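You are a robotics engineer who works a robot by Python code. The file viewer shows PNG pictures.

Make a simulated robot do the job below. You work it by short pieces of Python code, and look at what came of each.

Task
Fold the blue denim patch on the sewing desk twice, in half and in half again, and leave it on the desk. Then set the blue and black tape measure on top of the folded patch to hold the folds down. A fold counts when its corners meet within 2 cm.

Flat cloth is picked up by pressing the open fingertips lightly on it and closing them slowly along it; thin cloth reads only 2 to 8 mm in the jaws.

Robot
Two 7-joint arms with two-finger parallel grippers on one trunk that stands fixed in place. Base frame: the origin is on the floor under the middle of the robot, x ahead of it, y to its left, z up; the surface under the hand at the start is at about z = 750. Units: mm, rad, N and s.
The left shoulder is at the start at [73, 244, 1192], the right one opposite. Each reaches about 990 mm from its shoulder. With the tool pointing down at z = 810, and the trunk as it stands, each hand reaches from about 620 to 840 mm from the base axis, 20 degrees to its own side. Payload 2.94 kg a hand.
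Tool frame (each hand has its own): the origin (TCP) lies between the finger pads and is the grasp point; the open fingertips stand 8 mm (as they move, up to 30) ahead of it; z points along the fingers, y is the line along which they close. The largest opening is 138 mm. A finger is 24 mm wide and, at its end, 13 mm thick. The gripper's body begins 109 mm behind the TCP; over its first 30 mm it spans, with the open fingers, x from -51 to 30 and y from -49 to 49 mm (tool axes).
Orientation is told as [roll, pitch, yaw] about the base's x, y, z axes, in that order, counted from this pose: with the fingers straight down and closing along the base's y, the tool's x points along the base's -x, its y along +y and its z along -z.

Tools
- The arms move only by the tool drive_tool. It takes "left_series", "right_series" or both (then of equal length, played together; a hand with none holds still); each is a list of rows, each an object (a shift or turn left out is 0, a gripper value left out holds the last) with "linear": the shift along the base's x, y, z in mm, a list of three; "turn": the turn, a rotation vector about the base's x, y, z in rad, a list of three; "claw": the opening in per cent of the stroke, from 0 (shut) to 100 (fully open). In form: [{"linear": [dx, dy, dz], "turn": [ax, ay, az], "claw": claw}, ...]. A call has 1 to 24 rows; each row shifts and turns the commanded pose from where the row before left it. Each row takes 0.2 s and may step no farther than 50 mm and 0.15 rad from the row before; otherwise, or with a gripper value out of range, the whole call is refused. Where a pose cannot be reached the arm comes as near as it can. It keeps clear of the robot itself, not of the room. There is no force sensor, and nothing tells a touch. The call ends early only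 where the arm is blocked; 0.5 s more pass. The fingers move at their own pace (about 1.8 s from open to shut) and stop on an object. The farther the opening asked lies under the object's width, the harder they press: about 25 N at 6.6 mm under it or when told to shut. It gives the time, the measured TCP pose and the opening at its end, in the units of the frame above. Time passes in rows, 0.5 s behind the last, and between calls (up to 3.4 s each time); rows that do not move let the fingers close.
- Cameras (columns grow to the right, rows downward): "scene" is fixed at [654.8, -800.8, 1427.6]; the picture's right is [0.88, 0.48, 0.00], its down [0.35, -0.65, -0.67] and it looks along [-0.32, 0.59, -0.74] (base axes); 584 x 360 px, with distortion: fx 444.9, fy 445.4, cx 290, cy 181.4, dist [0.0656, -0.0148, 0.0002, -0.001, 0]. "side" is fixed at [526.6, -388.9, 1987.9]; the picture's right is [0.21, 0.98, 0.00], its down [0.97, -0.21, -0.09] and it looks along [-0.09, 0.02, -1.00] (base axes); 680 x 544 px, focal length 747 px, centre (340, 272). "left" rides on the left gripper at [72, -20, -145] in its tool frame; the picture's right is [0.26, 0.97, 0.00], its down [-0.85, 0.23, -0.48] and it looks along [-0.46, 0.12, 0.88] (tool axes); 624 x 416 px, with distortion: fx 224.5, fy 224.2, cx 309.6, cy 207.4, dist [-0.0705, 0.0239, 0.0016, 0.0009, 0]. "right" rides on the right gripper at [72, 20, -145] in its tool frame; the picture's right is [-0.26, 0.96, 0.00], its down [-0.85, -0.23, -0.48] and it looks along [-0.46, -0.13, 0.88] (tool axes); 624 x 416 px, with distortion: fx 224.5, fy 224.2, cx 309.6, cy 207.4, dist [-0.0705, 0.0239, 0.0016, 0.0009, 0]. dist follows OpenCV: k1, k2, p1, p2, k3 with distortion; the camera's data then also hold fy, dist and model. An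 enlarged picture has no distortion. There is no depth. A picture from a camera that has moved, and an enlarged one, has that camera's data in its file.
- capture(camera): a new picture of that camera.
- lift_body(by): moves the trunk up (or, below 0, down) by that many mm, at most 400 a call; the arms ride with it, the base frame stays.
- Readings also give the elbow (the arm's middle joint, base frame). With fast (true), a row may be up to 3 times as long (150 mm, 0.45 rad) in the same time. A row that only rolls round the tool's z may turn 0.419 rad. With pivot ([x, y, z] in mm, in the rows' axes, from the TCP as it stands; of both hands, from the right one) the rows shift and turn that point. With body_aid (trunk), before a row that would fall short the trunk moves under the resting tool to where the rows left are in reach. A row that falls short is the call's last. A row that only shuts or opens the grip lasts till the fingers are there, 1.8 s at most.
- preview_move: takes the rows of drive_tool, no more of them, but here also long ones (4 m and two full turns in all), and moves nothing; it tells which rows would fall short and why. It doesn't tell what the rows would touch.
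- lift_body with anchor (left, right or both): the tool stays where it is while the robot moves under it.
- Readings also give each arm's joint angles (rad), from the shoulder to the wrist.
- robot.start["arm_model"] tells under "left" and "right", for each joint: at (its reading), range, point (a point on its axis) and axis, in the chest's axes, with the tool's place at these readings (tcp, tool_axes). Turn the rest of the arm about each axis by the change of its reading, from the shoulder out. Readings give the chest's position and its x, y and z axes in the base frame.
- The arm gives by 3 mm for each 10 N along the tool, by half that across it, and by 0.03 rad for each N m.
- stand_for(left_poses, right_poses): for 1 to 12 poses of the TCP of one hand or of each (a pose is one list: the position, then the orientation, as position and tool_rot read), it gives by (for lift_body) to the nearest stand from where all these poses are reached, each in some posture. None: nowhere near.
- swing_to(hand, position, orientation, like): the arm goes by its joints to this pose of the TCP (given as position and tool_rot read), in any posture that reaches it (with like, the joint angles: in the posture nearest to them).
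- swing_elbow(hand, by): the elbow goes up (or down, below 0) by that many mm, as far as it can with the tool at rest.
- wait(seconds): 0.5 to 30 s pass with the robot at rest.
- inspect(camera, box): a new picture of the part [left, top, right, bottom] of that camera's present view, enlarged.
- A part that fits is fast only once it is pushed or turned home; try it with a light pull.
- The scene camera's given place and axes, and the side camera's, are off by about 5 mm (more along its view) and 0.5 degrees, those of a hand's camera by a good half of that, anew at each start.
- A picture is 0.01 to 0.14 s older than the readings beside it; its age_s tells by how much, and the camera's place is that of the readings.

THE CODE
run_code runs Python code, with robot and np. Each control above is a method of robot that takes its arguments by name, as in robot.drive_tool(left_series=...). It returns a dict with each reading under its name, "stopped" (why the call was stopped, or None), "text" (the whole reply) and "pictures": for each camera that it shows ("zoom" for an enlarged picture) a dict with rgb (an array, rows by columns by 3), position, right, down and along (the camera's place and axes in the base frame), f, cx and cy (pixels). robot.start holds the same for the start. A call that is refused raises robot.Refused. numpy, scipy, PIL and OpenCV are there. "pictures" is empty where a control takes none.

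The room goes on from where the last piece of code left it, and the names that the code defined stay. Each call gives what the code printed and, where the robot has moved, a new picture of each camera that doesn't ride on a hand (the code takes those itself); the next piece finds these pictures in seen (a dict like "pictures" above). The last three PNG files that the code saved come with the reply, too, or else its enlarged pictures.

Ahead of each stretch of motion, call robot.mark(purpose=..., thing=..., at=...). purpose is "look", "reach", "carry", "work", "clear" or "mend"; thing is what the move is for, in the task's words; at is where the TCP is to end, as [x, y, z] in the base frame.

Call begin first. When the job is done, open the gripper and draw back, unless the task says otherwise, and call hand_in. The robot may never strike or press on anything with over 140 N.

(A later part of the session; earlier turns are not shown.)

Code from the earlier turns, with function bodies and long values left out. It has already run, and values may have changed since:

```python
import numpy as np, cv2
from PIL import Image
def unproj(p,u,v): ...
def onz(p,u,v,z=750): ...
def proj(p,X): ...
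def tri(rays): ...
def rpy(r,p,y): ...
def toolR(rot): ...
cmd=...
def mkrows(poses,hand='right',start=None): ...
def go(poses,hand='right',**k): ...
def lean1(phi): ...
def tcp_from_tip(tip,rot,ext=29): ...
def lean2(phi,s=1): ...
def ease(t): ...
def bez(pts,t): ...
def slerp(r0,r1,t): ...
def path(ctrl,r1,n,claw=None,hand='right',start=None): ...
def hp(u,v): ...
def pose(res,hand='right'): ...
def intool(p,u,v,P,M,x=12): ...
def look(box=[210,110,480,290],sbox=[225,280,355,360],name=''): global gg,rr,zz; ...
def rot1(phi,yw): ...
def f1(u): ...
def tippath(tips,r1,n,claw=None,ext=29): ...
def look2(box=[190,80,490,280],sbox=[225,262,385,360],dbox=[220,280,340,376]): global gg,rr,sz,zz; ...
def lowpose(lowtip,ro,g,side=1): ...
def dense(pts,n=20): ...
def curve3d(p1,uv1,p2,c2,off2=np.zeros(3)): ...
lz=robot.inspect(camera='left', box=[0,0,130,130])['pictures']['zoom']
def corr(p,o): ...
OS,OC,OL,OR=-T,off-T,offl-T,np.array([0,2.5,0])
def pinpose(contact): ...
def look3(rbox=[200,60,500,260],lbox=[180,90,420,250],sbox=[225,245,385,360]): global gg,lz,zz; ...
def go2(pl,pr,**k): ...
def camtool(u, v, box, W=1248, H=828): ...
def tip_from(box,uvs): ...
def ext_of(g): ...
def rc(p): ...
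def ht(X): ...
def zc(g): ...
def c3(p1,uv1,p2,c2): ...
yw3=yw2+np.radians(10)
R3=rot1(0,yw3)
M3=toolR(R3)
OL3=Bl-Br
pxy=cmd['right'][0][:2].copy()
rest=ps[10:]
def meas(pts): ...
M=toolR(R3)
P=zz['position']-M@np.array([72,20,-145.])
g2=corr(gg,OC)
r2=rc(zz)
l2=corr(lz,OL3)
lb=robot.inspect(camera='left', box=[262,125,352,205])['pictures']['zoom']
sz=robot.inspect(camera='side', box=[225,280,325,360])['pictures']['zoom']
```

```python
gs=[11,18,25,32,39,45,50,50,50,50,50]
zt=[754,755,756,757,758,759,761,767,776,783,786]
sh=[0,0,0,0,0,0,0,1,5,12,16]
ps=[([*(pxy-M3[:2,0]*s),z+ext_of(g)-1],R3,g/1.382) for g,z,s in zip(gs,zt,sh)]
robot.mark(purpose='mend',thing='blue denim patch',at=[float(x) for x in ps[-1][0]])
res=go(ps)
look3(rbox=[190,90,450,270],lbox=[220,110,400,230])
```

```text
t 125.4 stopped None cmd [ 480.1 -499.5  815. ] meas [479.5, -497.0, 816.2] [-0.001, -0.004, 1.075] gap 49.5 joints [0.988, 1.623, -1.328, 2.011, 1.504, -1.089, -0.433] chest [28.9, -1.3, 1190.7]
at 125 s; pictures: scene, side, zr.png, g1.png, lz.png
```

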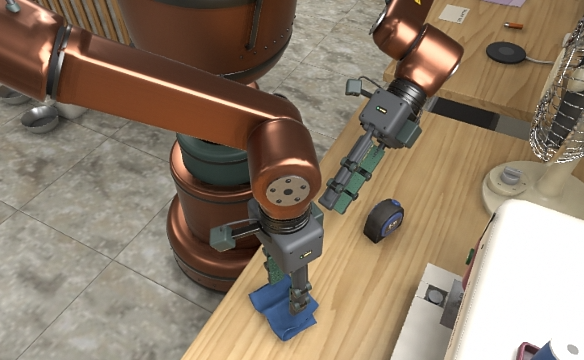

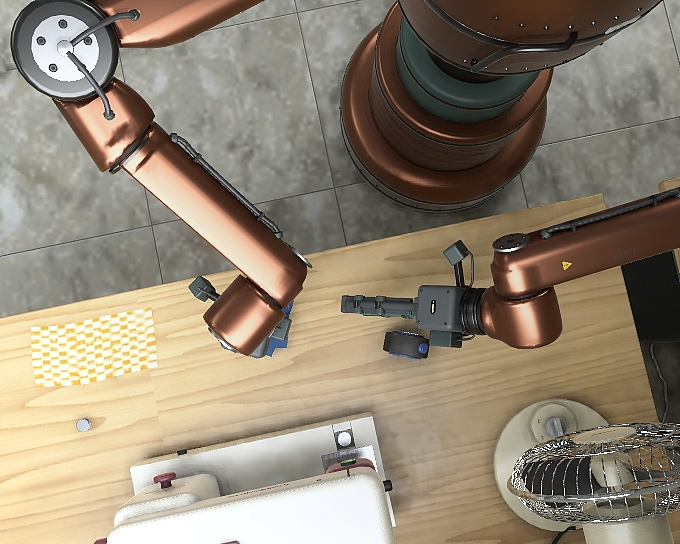

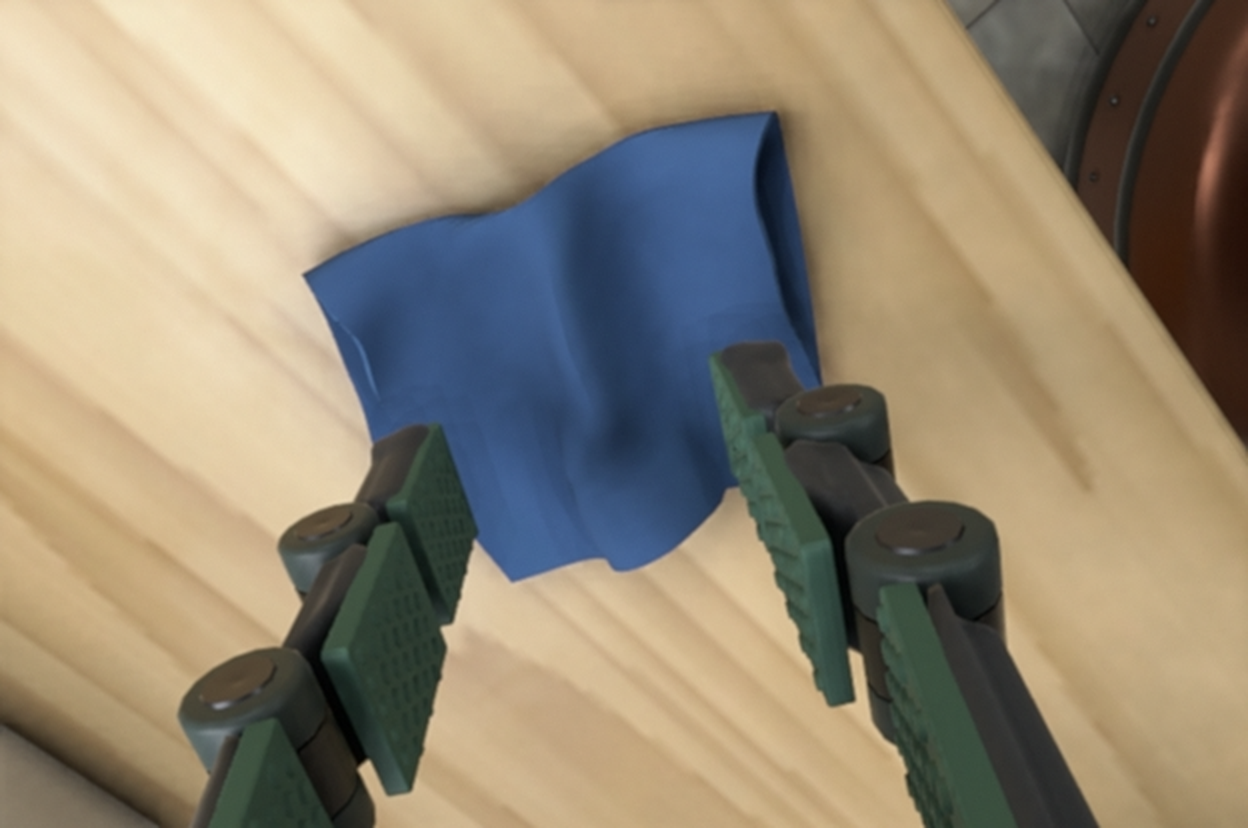

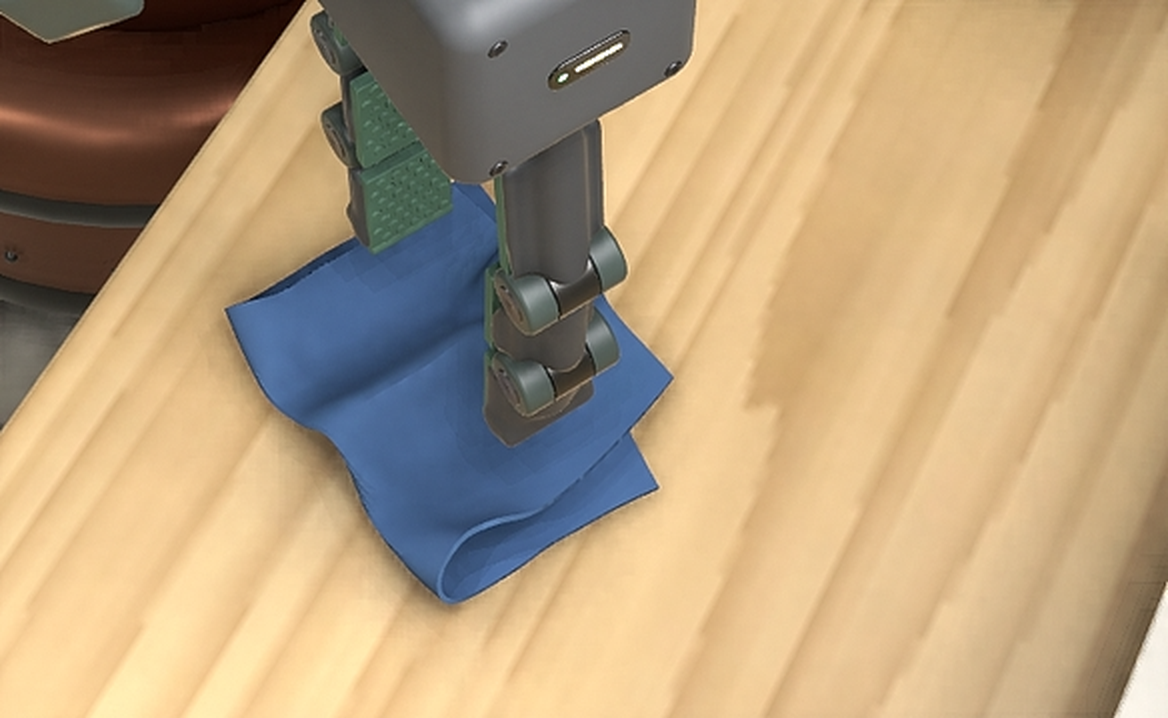

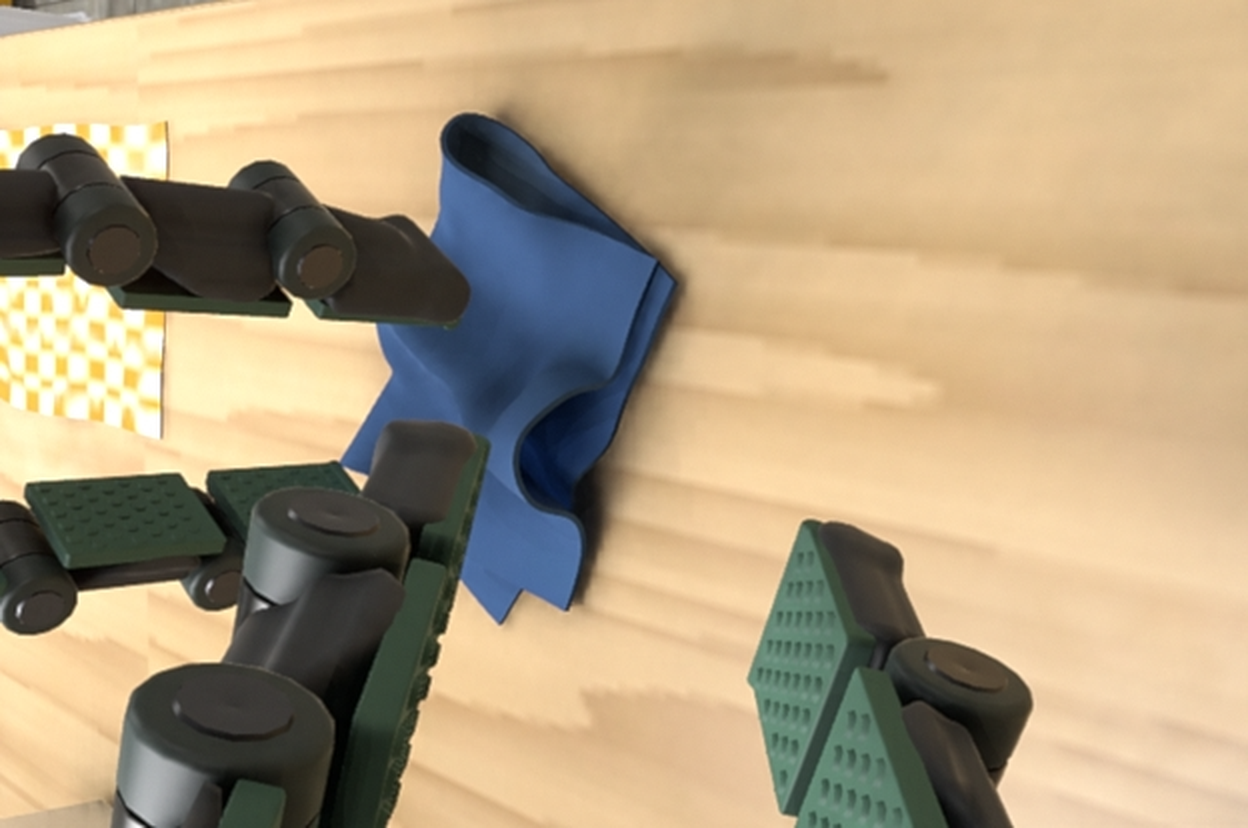

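```python
look3(rbox=[190,90,450,270],lbox=[220,110,400,230])
M=toolR(R3); P=zz['position']-M@np.array([72,20,-145.]); print(P)
g2=corr(gg,OC); r2=rc(zz); l2=corr(lz,OL3)
meas([('A',onz(l2,*hp(657,260),754)),('Bl',onz(l2,*hp(678,284),752)),('C',onz(g2,*hp(658,488),752)),('Cl',onz(l2,*hp(501,624),752)),
 ('D',tri([unproj(g2,*hp(673,377)),unproj(l2,*hp(568,610)),unproj(r2,*hp(513,581))])[0]),('fA',tri([unproj(g2,*hp(226,310)),unproj(r2,*hp(775,112))])[0]),('fD',tri([unproj(g2,*hp(447,603)),unproj(r2,*hp(303,275))])[0]),
 ('A bottom edge',onz(r2,*hp(808,280),752)),('A top edge',onz(r2,*hp(772,260),764)),('D bottom edge',onz(g2,*hp(540,552),752)),('ridge',tri([unproj(g2,*hp(328,436)),unproj(r2,*hp(520,204))])[0])])
sz=robot.inspect(camera='side', box=[225,280,325,360])['pictures']['zoom']
Image.fromarray(sz['rgb']).resize((1360,1088),Image.LANCZOS).save('sz.png')
lb=robot.inspect(camera='left', box=[262,140,352,205])['pictures']['zoom']
Image.fromarray(lb['rgb']).resize((1248,828),Image.LANCZOS).save('lb.png')
```

```text
[ 479.8 -499.9  816. ]
A [ 447.1 -446.7  754. ] [-31.2  54.1 754. ]
Bl [ 451.5 -442.2  752. ] [-37.3  52.4 752. ]
C [ 533.8 -503.2  752. ] [-22.8 -49.  752. ]
Cl [ 534.6 -494.6  752. ] [-30.8 -45.7 752. ]
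D [ 525.7 -473.6  750.3] [-45.  -27.9 750.3]
fA [ 414.7 -515.9  759.2] [ 45.1  49.6 759.2]
fD [ 502.8 -557.1  758.9] [ 39.3 -47.4 758.9]
A bottom edge [ 429.4 -483.9  752. ] [  9.9  51.9 752. ]
A top edge [ 432.2 -495.9  764. ] [ 19.1  43.7 764. ]
D bottom edge [ 515.4 -532.1  752. ] [ 11.3 -46.7 752. ]
ridge [ 459.2 -538.1  771. ] [ 43.4  -0.1 771. ]
at 125 s; pictures: lz.png, sz.png, lb.png
```

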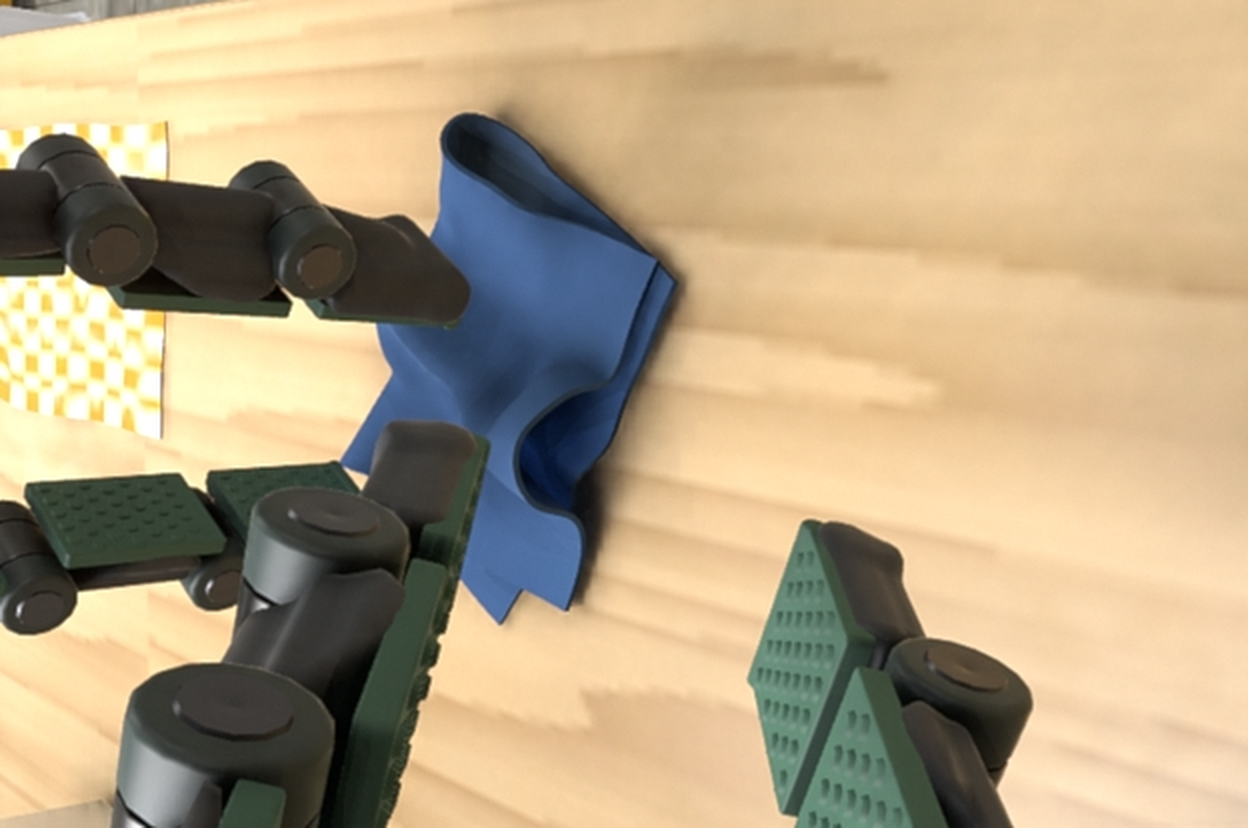

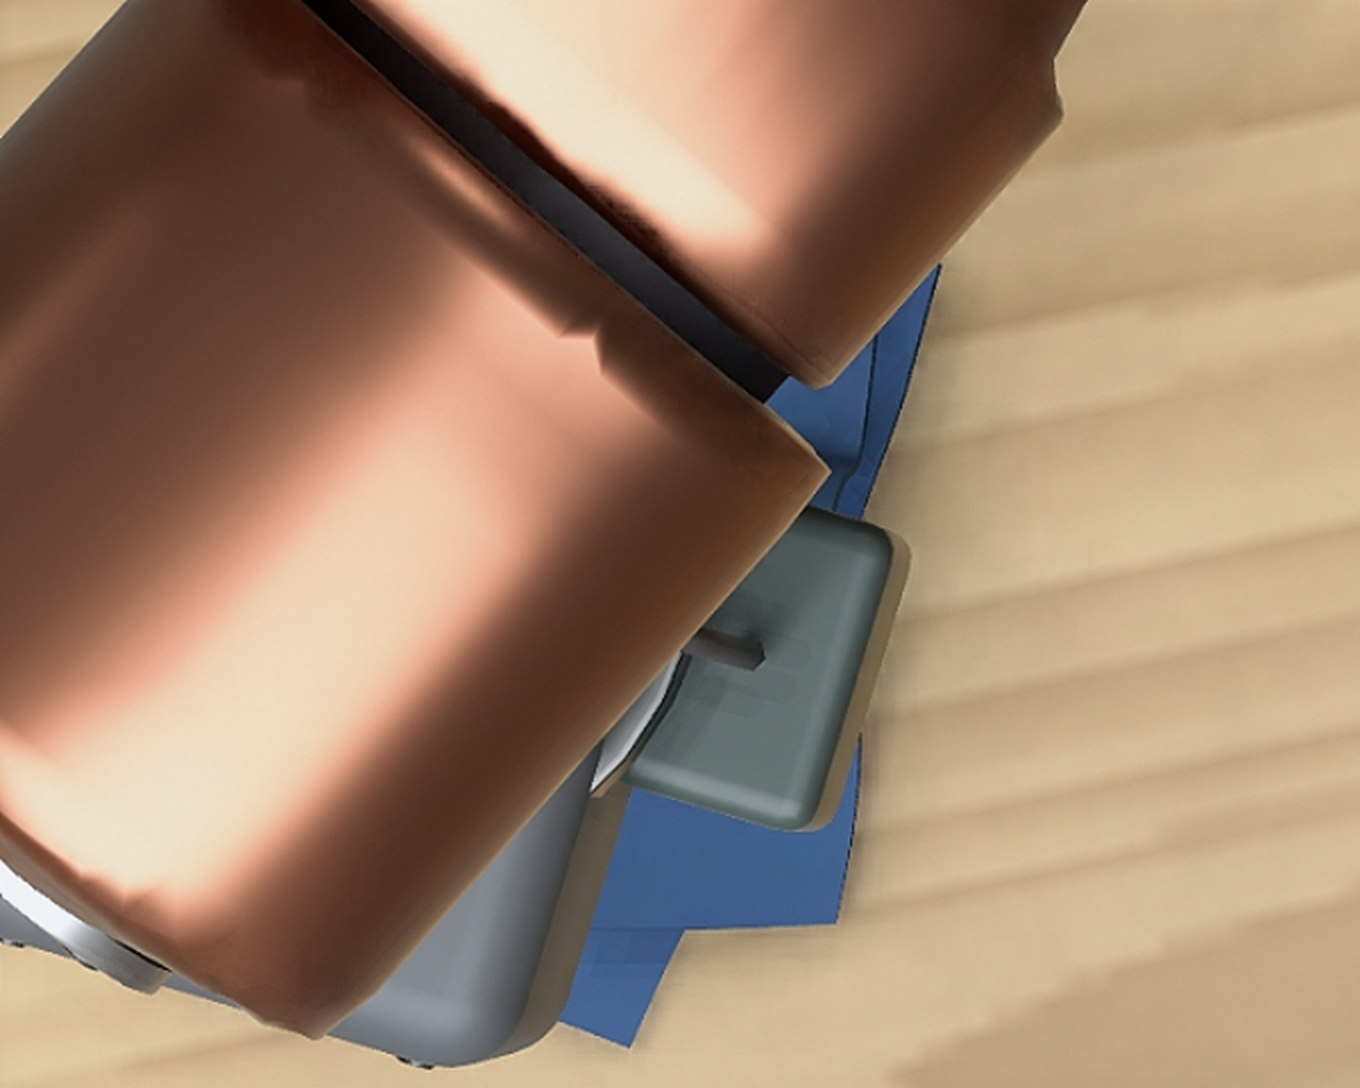

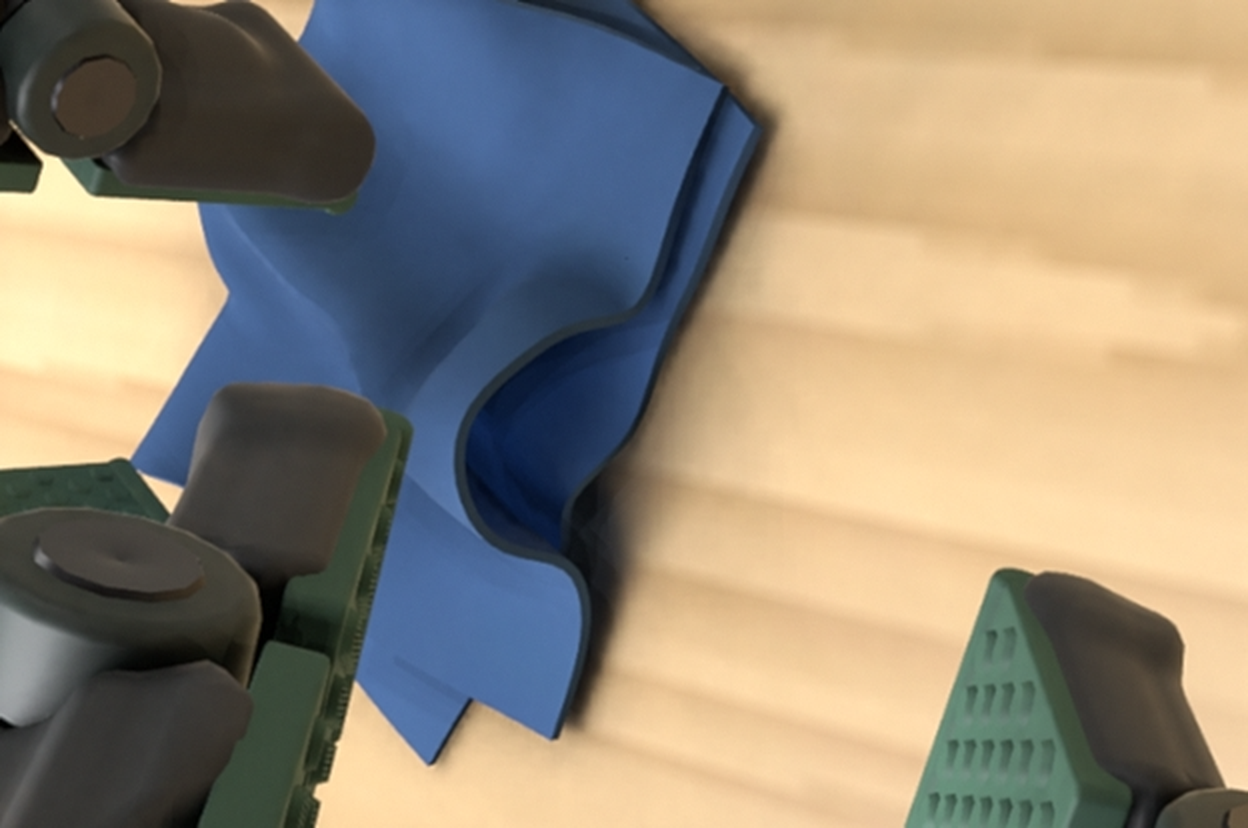

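```python
p0,r0=cmd['right']
cxy=p0[:2]+(M3[:,0]*(-4)+M3[:,1]*2.5)[:2]
gs=[62,77,92,106,116,116,116,116,116,116]
zt=[786,786,786,785,782,775,765,756,750,747.3]
ps=[]
for i,(g,z) in enumerate(zip(gs,zt)):
    e=ease(min(1,(i+1)/5)); ps.append(([*(p0[:2]+(cxy-p0[:2])*e),z+ext_of(g)],R3,g/1.382))
def zc(g): return 749.8+ext_of(g)-2.5
ps+=[([*cxy,zc(g)],R3,g/1.382) for g in np.linspace(116,76,11)[1:]]
robot.mark(purpose='work',thing='blue denim patch',at=[float(cxy[0]),float(cxy[1]),float(zc(12))])
res=go(ps)
look3(rbox=[190,110,450,290],lbox=[240,120,380,215])
```

```text
t 130.3 stopped None cmd [ 479.9 -494.8  775.3] meas [478.9, -493.0, 777.0] [-0.002, -0.001, 1.075] gap 74.9 joints [0.934, 1.564, -1.346, 1.979, 1.431, -1.042, -0.4] chest [28.6, -1.1, 1190.6]
at 130 s; pictures: scene, side, zr.png, g1.png, lz.png
```

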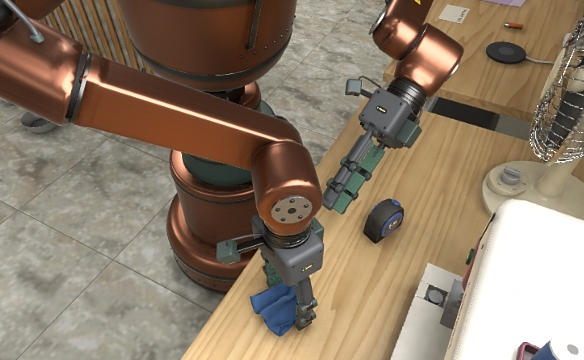

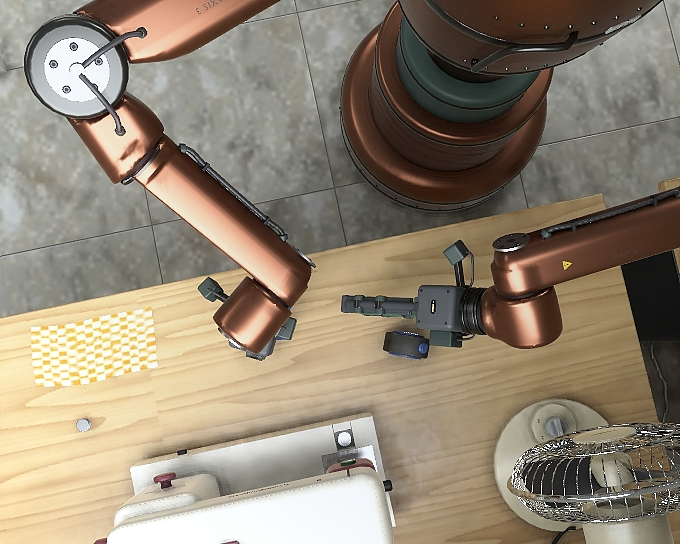

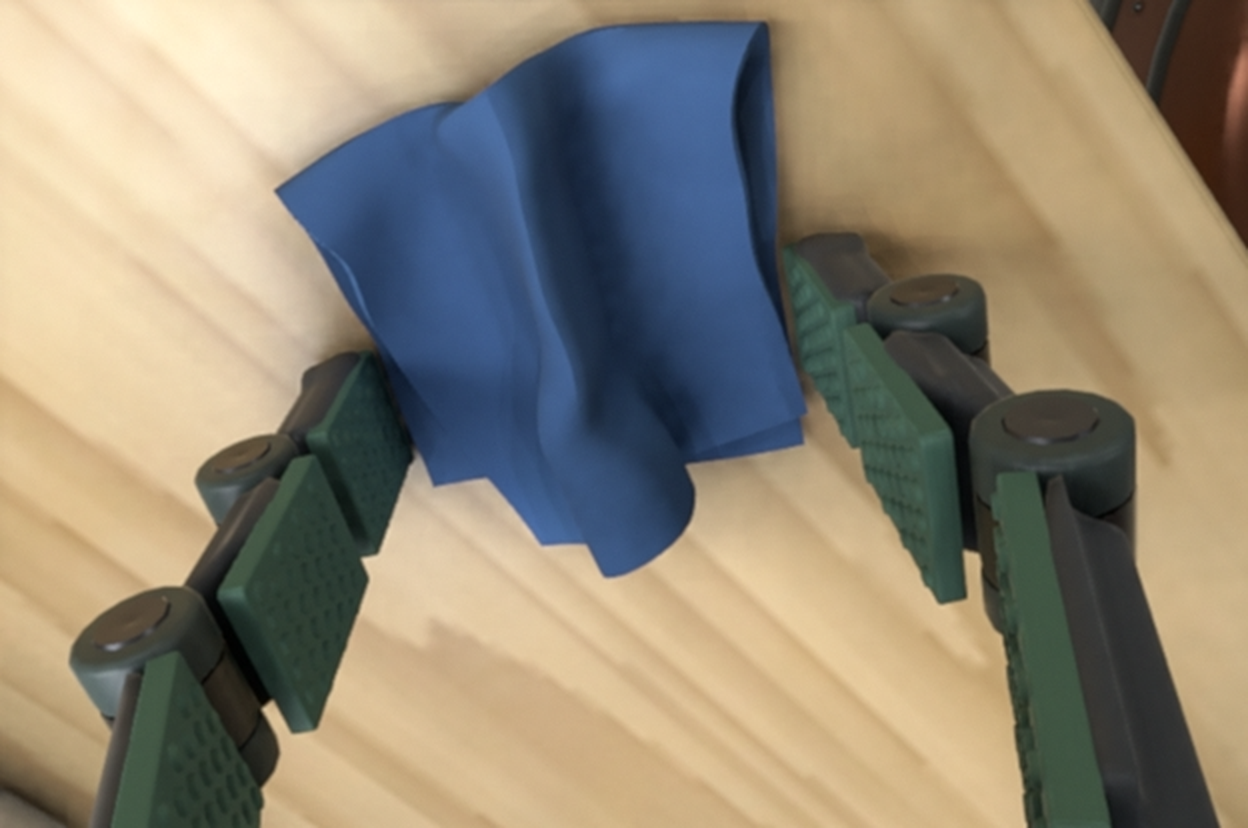

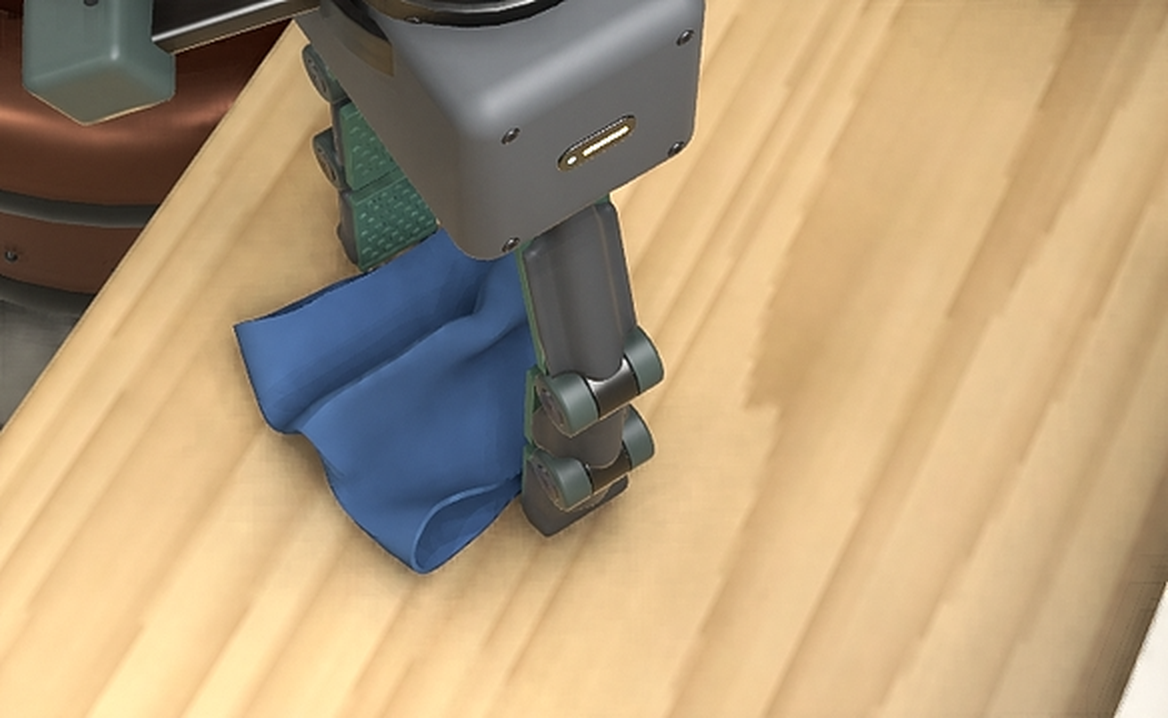

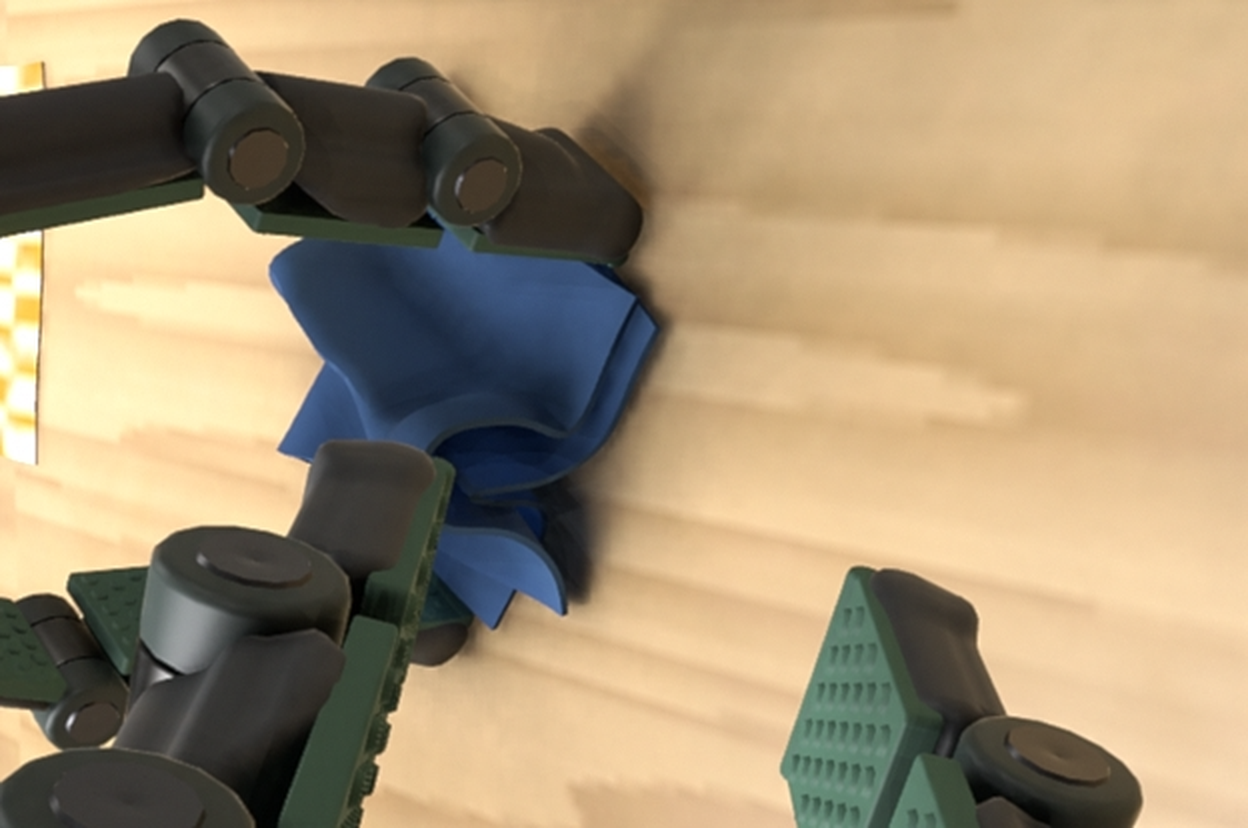

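```python
M=toolR(R3); P=zz['position']-M@np.array([72,20,-145.]); print(P)
g2=corr(gg,OC); r2=rc(zz); l2=corr(lz,OL3)
def two(a_,b_): 
    X,e=tri([unproj(r2,*hp(*a_)),unproj(l2,*hp(*b_))]); return X
meas([('A',two((806,411),(637,299))),('B',two((803,444),(659,327))),('C',two((435,485),(495,628))),('D',two((542,545),(565,614))),
 ('A',onz(r2,*hp(806,411),754)),('B',onz(r2,*hp(803,444),752)),('C',onz(r2,*hp(435,485),752)),('D',onz(r2,*hp(542,545),753)),
 ('fA',tri([unproj(g2,*hp(234,327)),unproj(r2,*hp(765,22))])[0]),('fD',tri([unproj(g2,*hp(420,572)),unproj(r2,*hp(275,190))])[0]),('kink',tri([unproj(g2,*hp(300,432)),unproj(r2,*hp(478,95))])[0])])
lb=robot.inspect(camera='left', box=[262,140,342,198])['pictures']['zoom']
Image.fromarray(lb['rgb']).resize((1248,828),Image.LANCZOS).save('lb.png')
rb=robot.inspect(camera='right', box=[240,110,400,245])['pictures']['zoom']
Image.fromarray(rb['rgb']).resize((1248,828),Image.LANCZOS).save('rb.png')
```

```text
[ 479.4 -494.6  777. ]
A [ 456.4 -457.4  749.3] [-21.8  37.9 749.3]
B [ 460.9 -451.9  749. ] [-28.8  36.6 749. ]
C [ 521.1 -494.6  746.2] [-19.9 -36.7 746.2]
D [ 513.7 -470.7  749.7] [-37.4 -18.8 749.7]
A [ 454.9 -459.9  754. ] [-18.8  38.1 754. ]
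B [ 459.9 -453.6  752. ] [-26.8  36.6 752. ]
C [ 518.1 -496.4  752. ] [-16.9 -34.9 752. ]
D [ 512.3 -472.2  753. ] [-35.4 -18.3 753. ]
fA [ 418.7 -519.   758.6] [ 50.4  41.7 758.6]
fD [ 492.9 -553.7  758.4] [ 45.5 -40.  758.4]
kink [ 454.3 -542.8  777. ] [ 54.3  -0.9 777. ]
at 130 s; pictures: lb.png, rb.png
```

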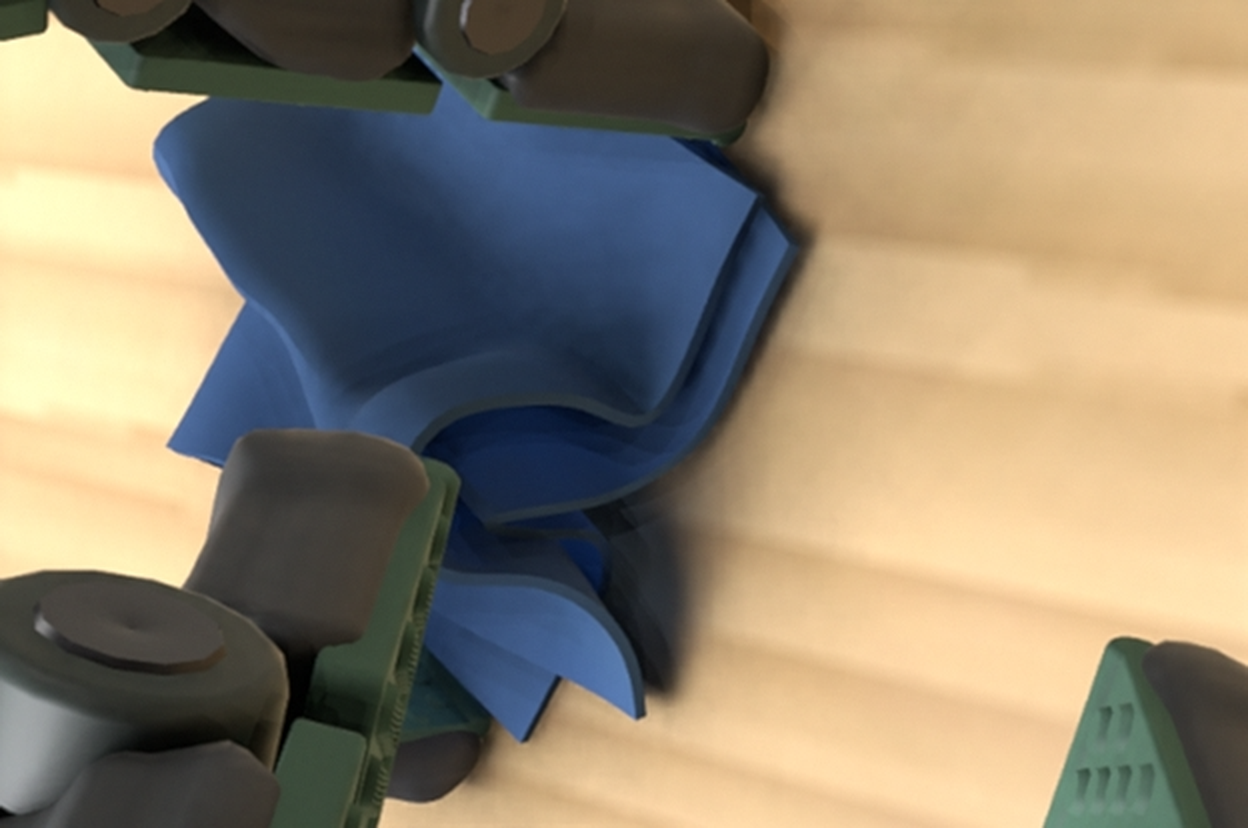

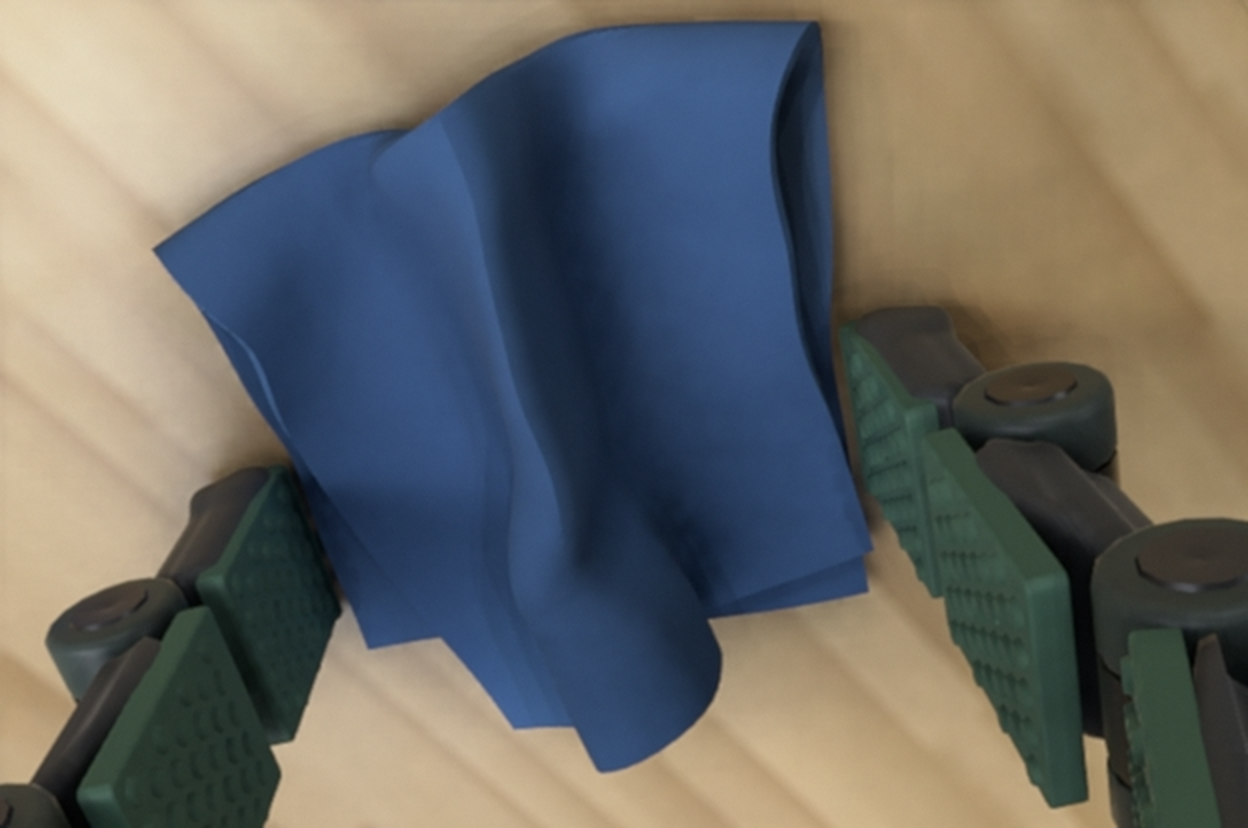

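```python
ps=[([*cxy,749.8+ext_of(g)+dz],R3,g/1.382) for g,dz in [(84,-1),(96,0),(108,0.5),(118,1),(122,3),(122,10),(122,22),(116,33),(102,38),(87,39),(72,39),(57,39),(44,39),(44,39)]]
robot.mark(purpose='mend',thing='blue denim patch',at=[float(x) for x in ps[-1][0]])
res=go(ps)
look3(rbox=[190,90,450,270],lbox=[220,110,400,230])
```

```text
t 134.1 stopped None cmd [ 479.9 -494.8  818.8] meas [480.0, -493.3, 819.2] [-0.002, -0.004, 1.075] gap 43.8 joints [0.972, 1.625, -1.299, 2.023, 1.501, -1.103, -0.421] chest [28.9, -1.3, 1190.7]
at 134 s; pictures: scene, side, zr.png, g1.png, lz.png
```

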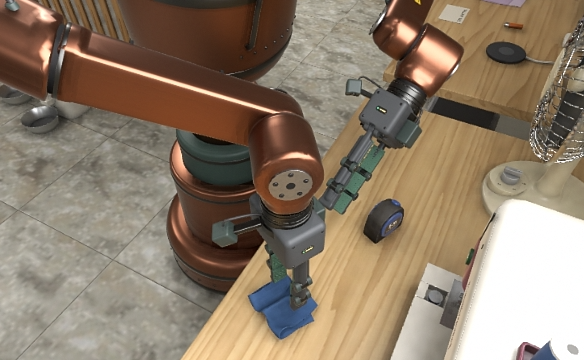

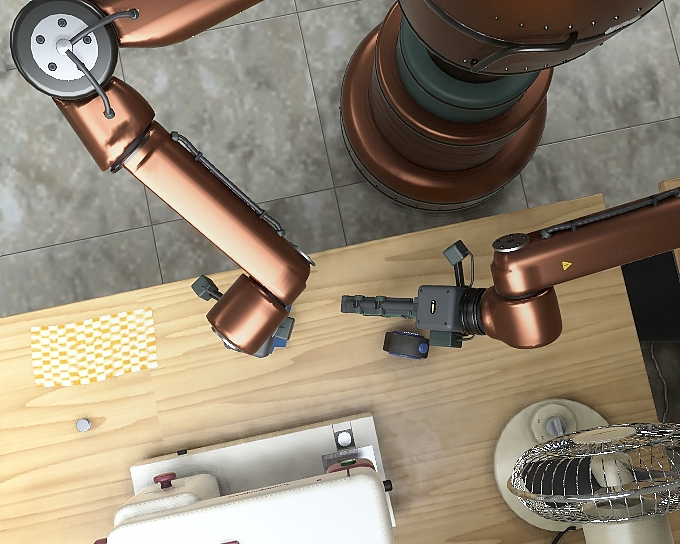

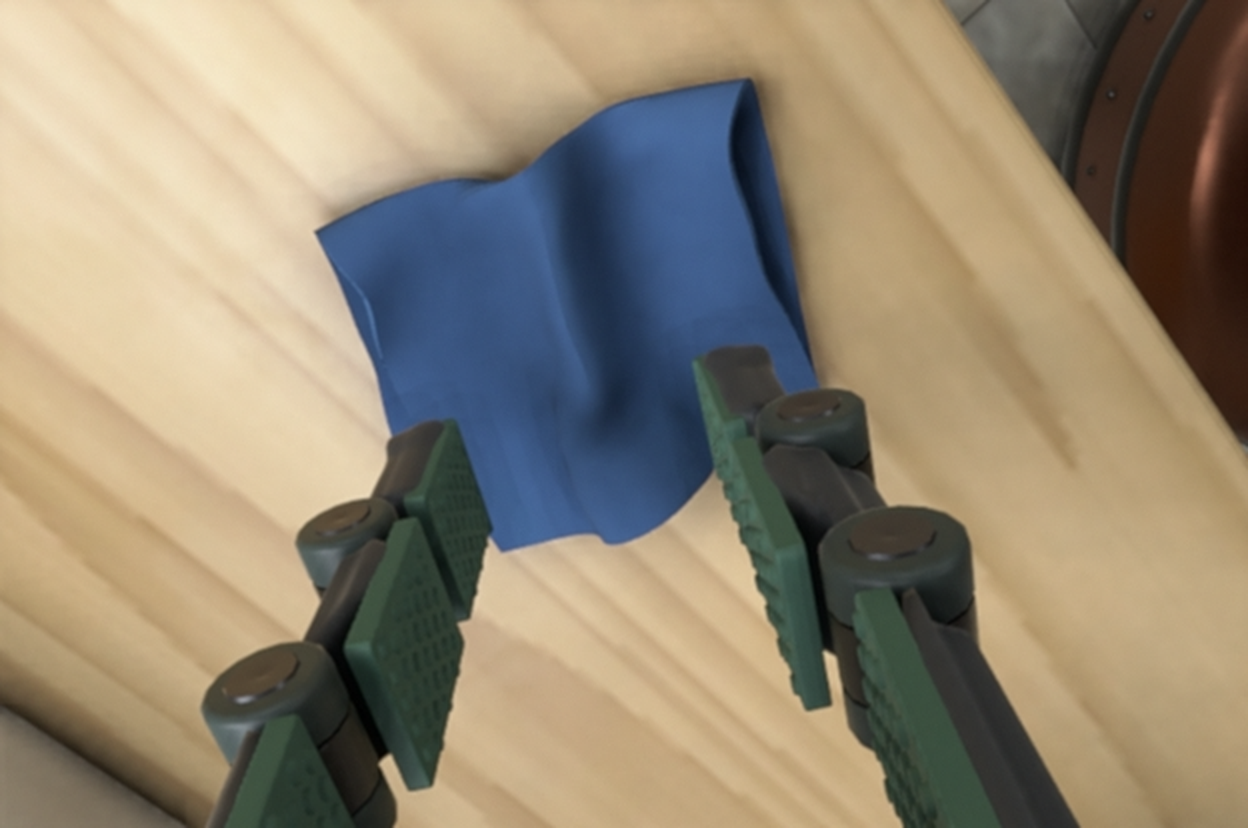

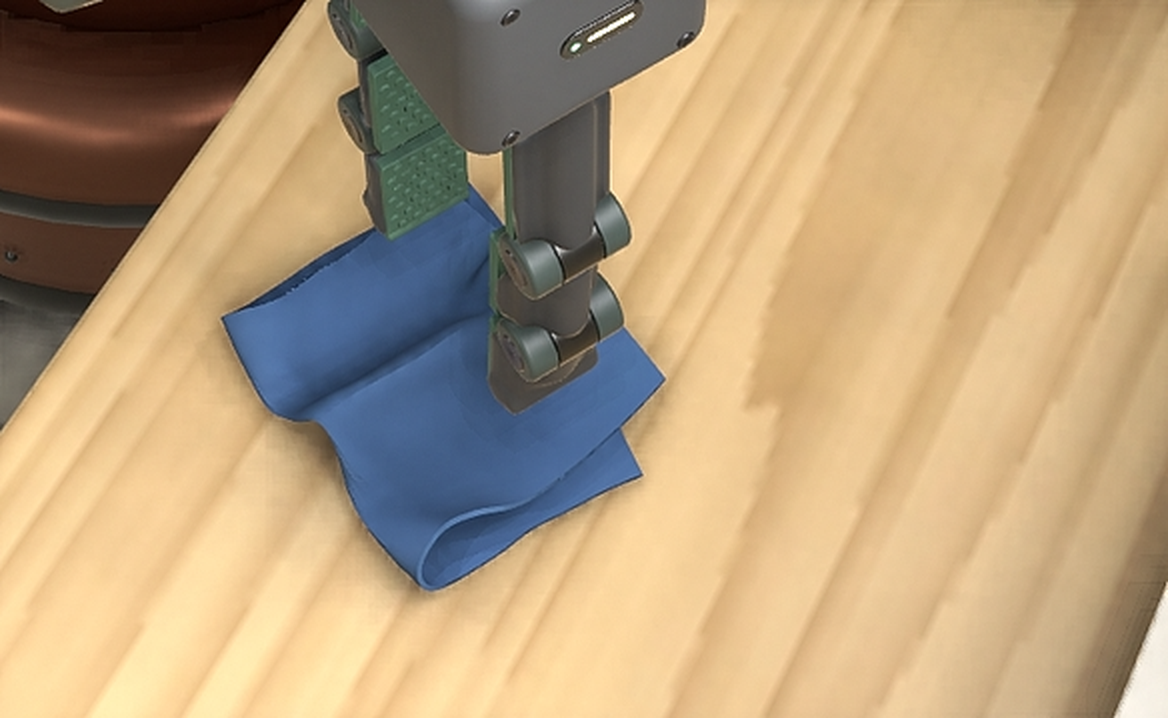

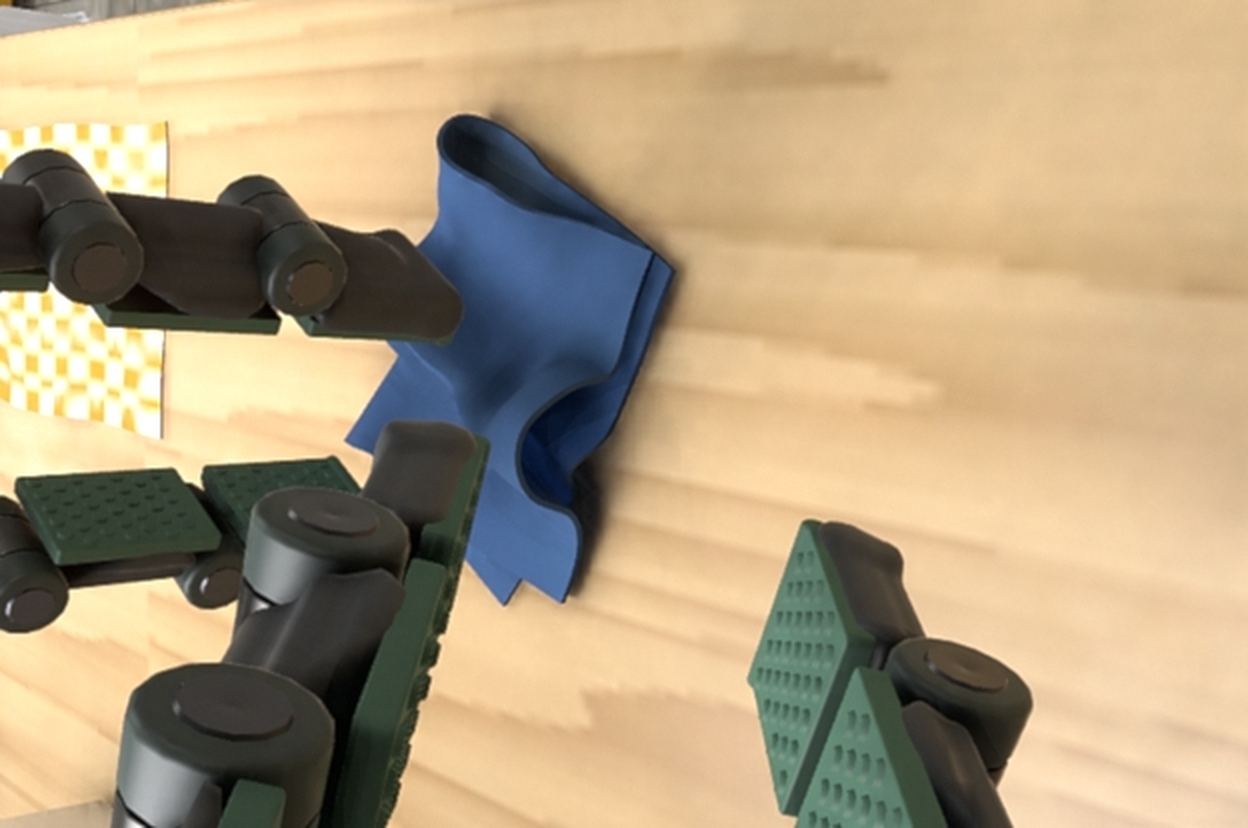

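```python
M=toolR(R3); P=zz['position']-M@np.array([72,20,-145.]); print(P)
g2=corr(gg,OC); r2=rc(zz); l2=corr(lz,OL3)
meas([('A',onz(l2,*hp(653,251),754)),('B',onz(l2,*hp(676,271),752)),('C',onz(g2,*hp(641,475),752)),('Cl',onz(l2,*hp(505,604),752)),
 ('D',tri([unproj(g2,*hp(665,379)),unproj(l2,*hp(564,602)),unproj(r2,*hp(501,552))])[0]),('Dr',onz(r2,*hp(501,552),753)),('fA',tri([unproj(g2,*hp(221,319)),unproj(r2,*hp(750,79))])[0]),('fD',tri([unproj(g2,*hp(428,590)),unproj(r2,*hp(315,232))])[0]),
 ('A bottom edge',onz(r2,*hp(805,330),752)),('A top edge',onz(r2,*hp(785,300),757)),('D bottom edge',onz(g2,*hp(560,511),752)),('D top edge',onz(g2,*hp(585,458),756)),('ridge',tri([unproj(g2,*hp(312,421)),unproj(r2,*hp(515,176))])[0]),
 ('A valley',onz(l2,*hp(607,378),755)),('D valley',onz(l2,*hp(574,518),758)),('ridge top r',onz(r2,*hp(585,390),772)),('ridge top r2',onz(r2,*hp(545,260),772))])
c3(l2,[(580,386),(550,402),(527,430),(518,465),(525,495),(550,508)],r2,[(713,470),(690,497),(660,523),(635,539),(612,545),(603,541),(597,533)])
```

```text
[ 479.4 -494.6  819.3]
A [ 445.3 -448.1  754. ] [-24.7  52.1 754. ]
B [ 448.9 -443.   752. ] [-30.9  51.4 752. ]
C [ 528.5 -502.1  752. ] [-16.8 -46.7 752. ]
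Cl [ 529.3 -493.4  752. ] [-24.8 -43.4 752. ]
D [ 523.9 -475.   750.3] [-38.4 -29.8 750.3]
Dr [ 523.6 -476.6  753. ] [-36.9 -30.4 753. ]
fA [ 414.  -517.4  756.3] [ 51.2  46.6 756.3]
fD [ 496.5 -555.7  756.3] [ 45.5 -44.1 756.3]
A bottom edge [ 436.5 -469.3  752. ] [ -1.8  49.7 752. ]
A top edge [ 435.5 -479.2  757. ] [  7.4  45.9 757. ]
D bottom edge [ 514.9 -520.3  752. ] [  5.7 -43.5 752. ]
D top edge [ 514.7 -506.6  756. ] [ -6.3 -36.8 756. ]
ridge [ 455.6 -537.8  775.9] [ 49.3   0.4 775.9]
A valley [ 472.  -458.5  755. ] [-28.2  23.7 755. ]
D valley [ 502.7 -463.1  758. ] [-38.9  -5.5 758. ]
ridge top r [ 475.8 -497.8  772. ] [  4.4   1.6 772. ]
ridge top r2 [ 463.5 -522.   772. ] [ 31.6   0.9 772. ]
(580, 386) [-27.3  21.  760.7] 0.1
(550, 402) [-27.3  17.1 767.1] 0.0
(527, 430) [-28.6  11.1 771.6] 0.0
(518, 465) [-31.2   3.8 772.6] 0.1
(525, 495) [-32.8  -3.2 768.7] 0.0
(550, 508) [-35.4  -4.8 762.7] 0.2
at 134 s; pictures: none, as the robot has not moved
```

```python
p0,r0=cmd['right']
ywa=yw3+np.radians(3); Ra=rot1(0,ywa); Ma=toolR(Ra)
lxy=(P+M3[:,0]*(-7)+M3[:,1]*6.5)[:2]+np.array([0.3,-0.8])
ps=[]
for i,(g,z) in enumerate([(37,786),(30,780),(30,771),(30,762),(30,755),(30,751),(30,749.9)]):
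    e=ease(min(1,(i+1)/3)); ps.append(([*(p0[:2]+(lxy-p0[:2])*e),z+ext_of(g)],slerp(r0,Ra,e),g/1.382))
Afin=lxy+Ma[:2,1]*(15+6)
def spread(g,yw,dz=0):
    Rr=rot1(0,yw); return ([*(Afin-toolR(Rr)[:2,1]*(g/2+6)),749.9+dz+ext_of(g)],Rr,g/1.382)
for i in range(7):
    ps.append(spread(30+22*(i+1)/7,ywa-np.radians(6)*(i+1)/7))
robot.mark(purpose='mend',thing='blue denim patch',at=[float(x) for x in ps[-1][0]])
res=go(ps)
look3(rbox=[190,90,450,270],lbox=[220,110,400,230])
```

```text
t 137.4 stopped None cmd [ 485.6 -493.8  779.8] meas [484.4, -490.9, 781.3] [0.0, -0.003, 1.021] gap 52.2 joints [0.93, 1.545, -1.333, 1.958, 1.435, -1.052, -0.351] chest [27.5, -0.2, 1194.6]
at 137 s; pictures: scene, side, zr.png, g1.png, lz.png
```

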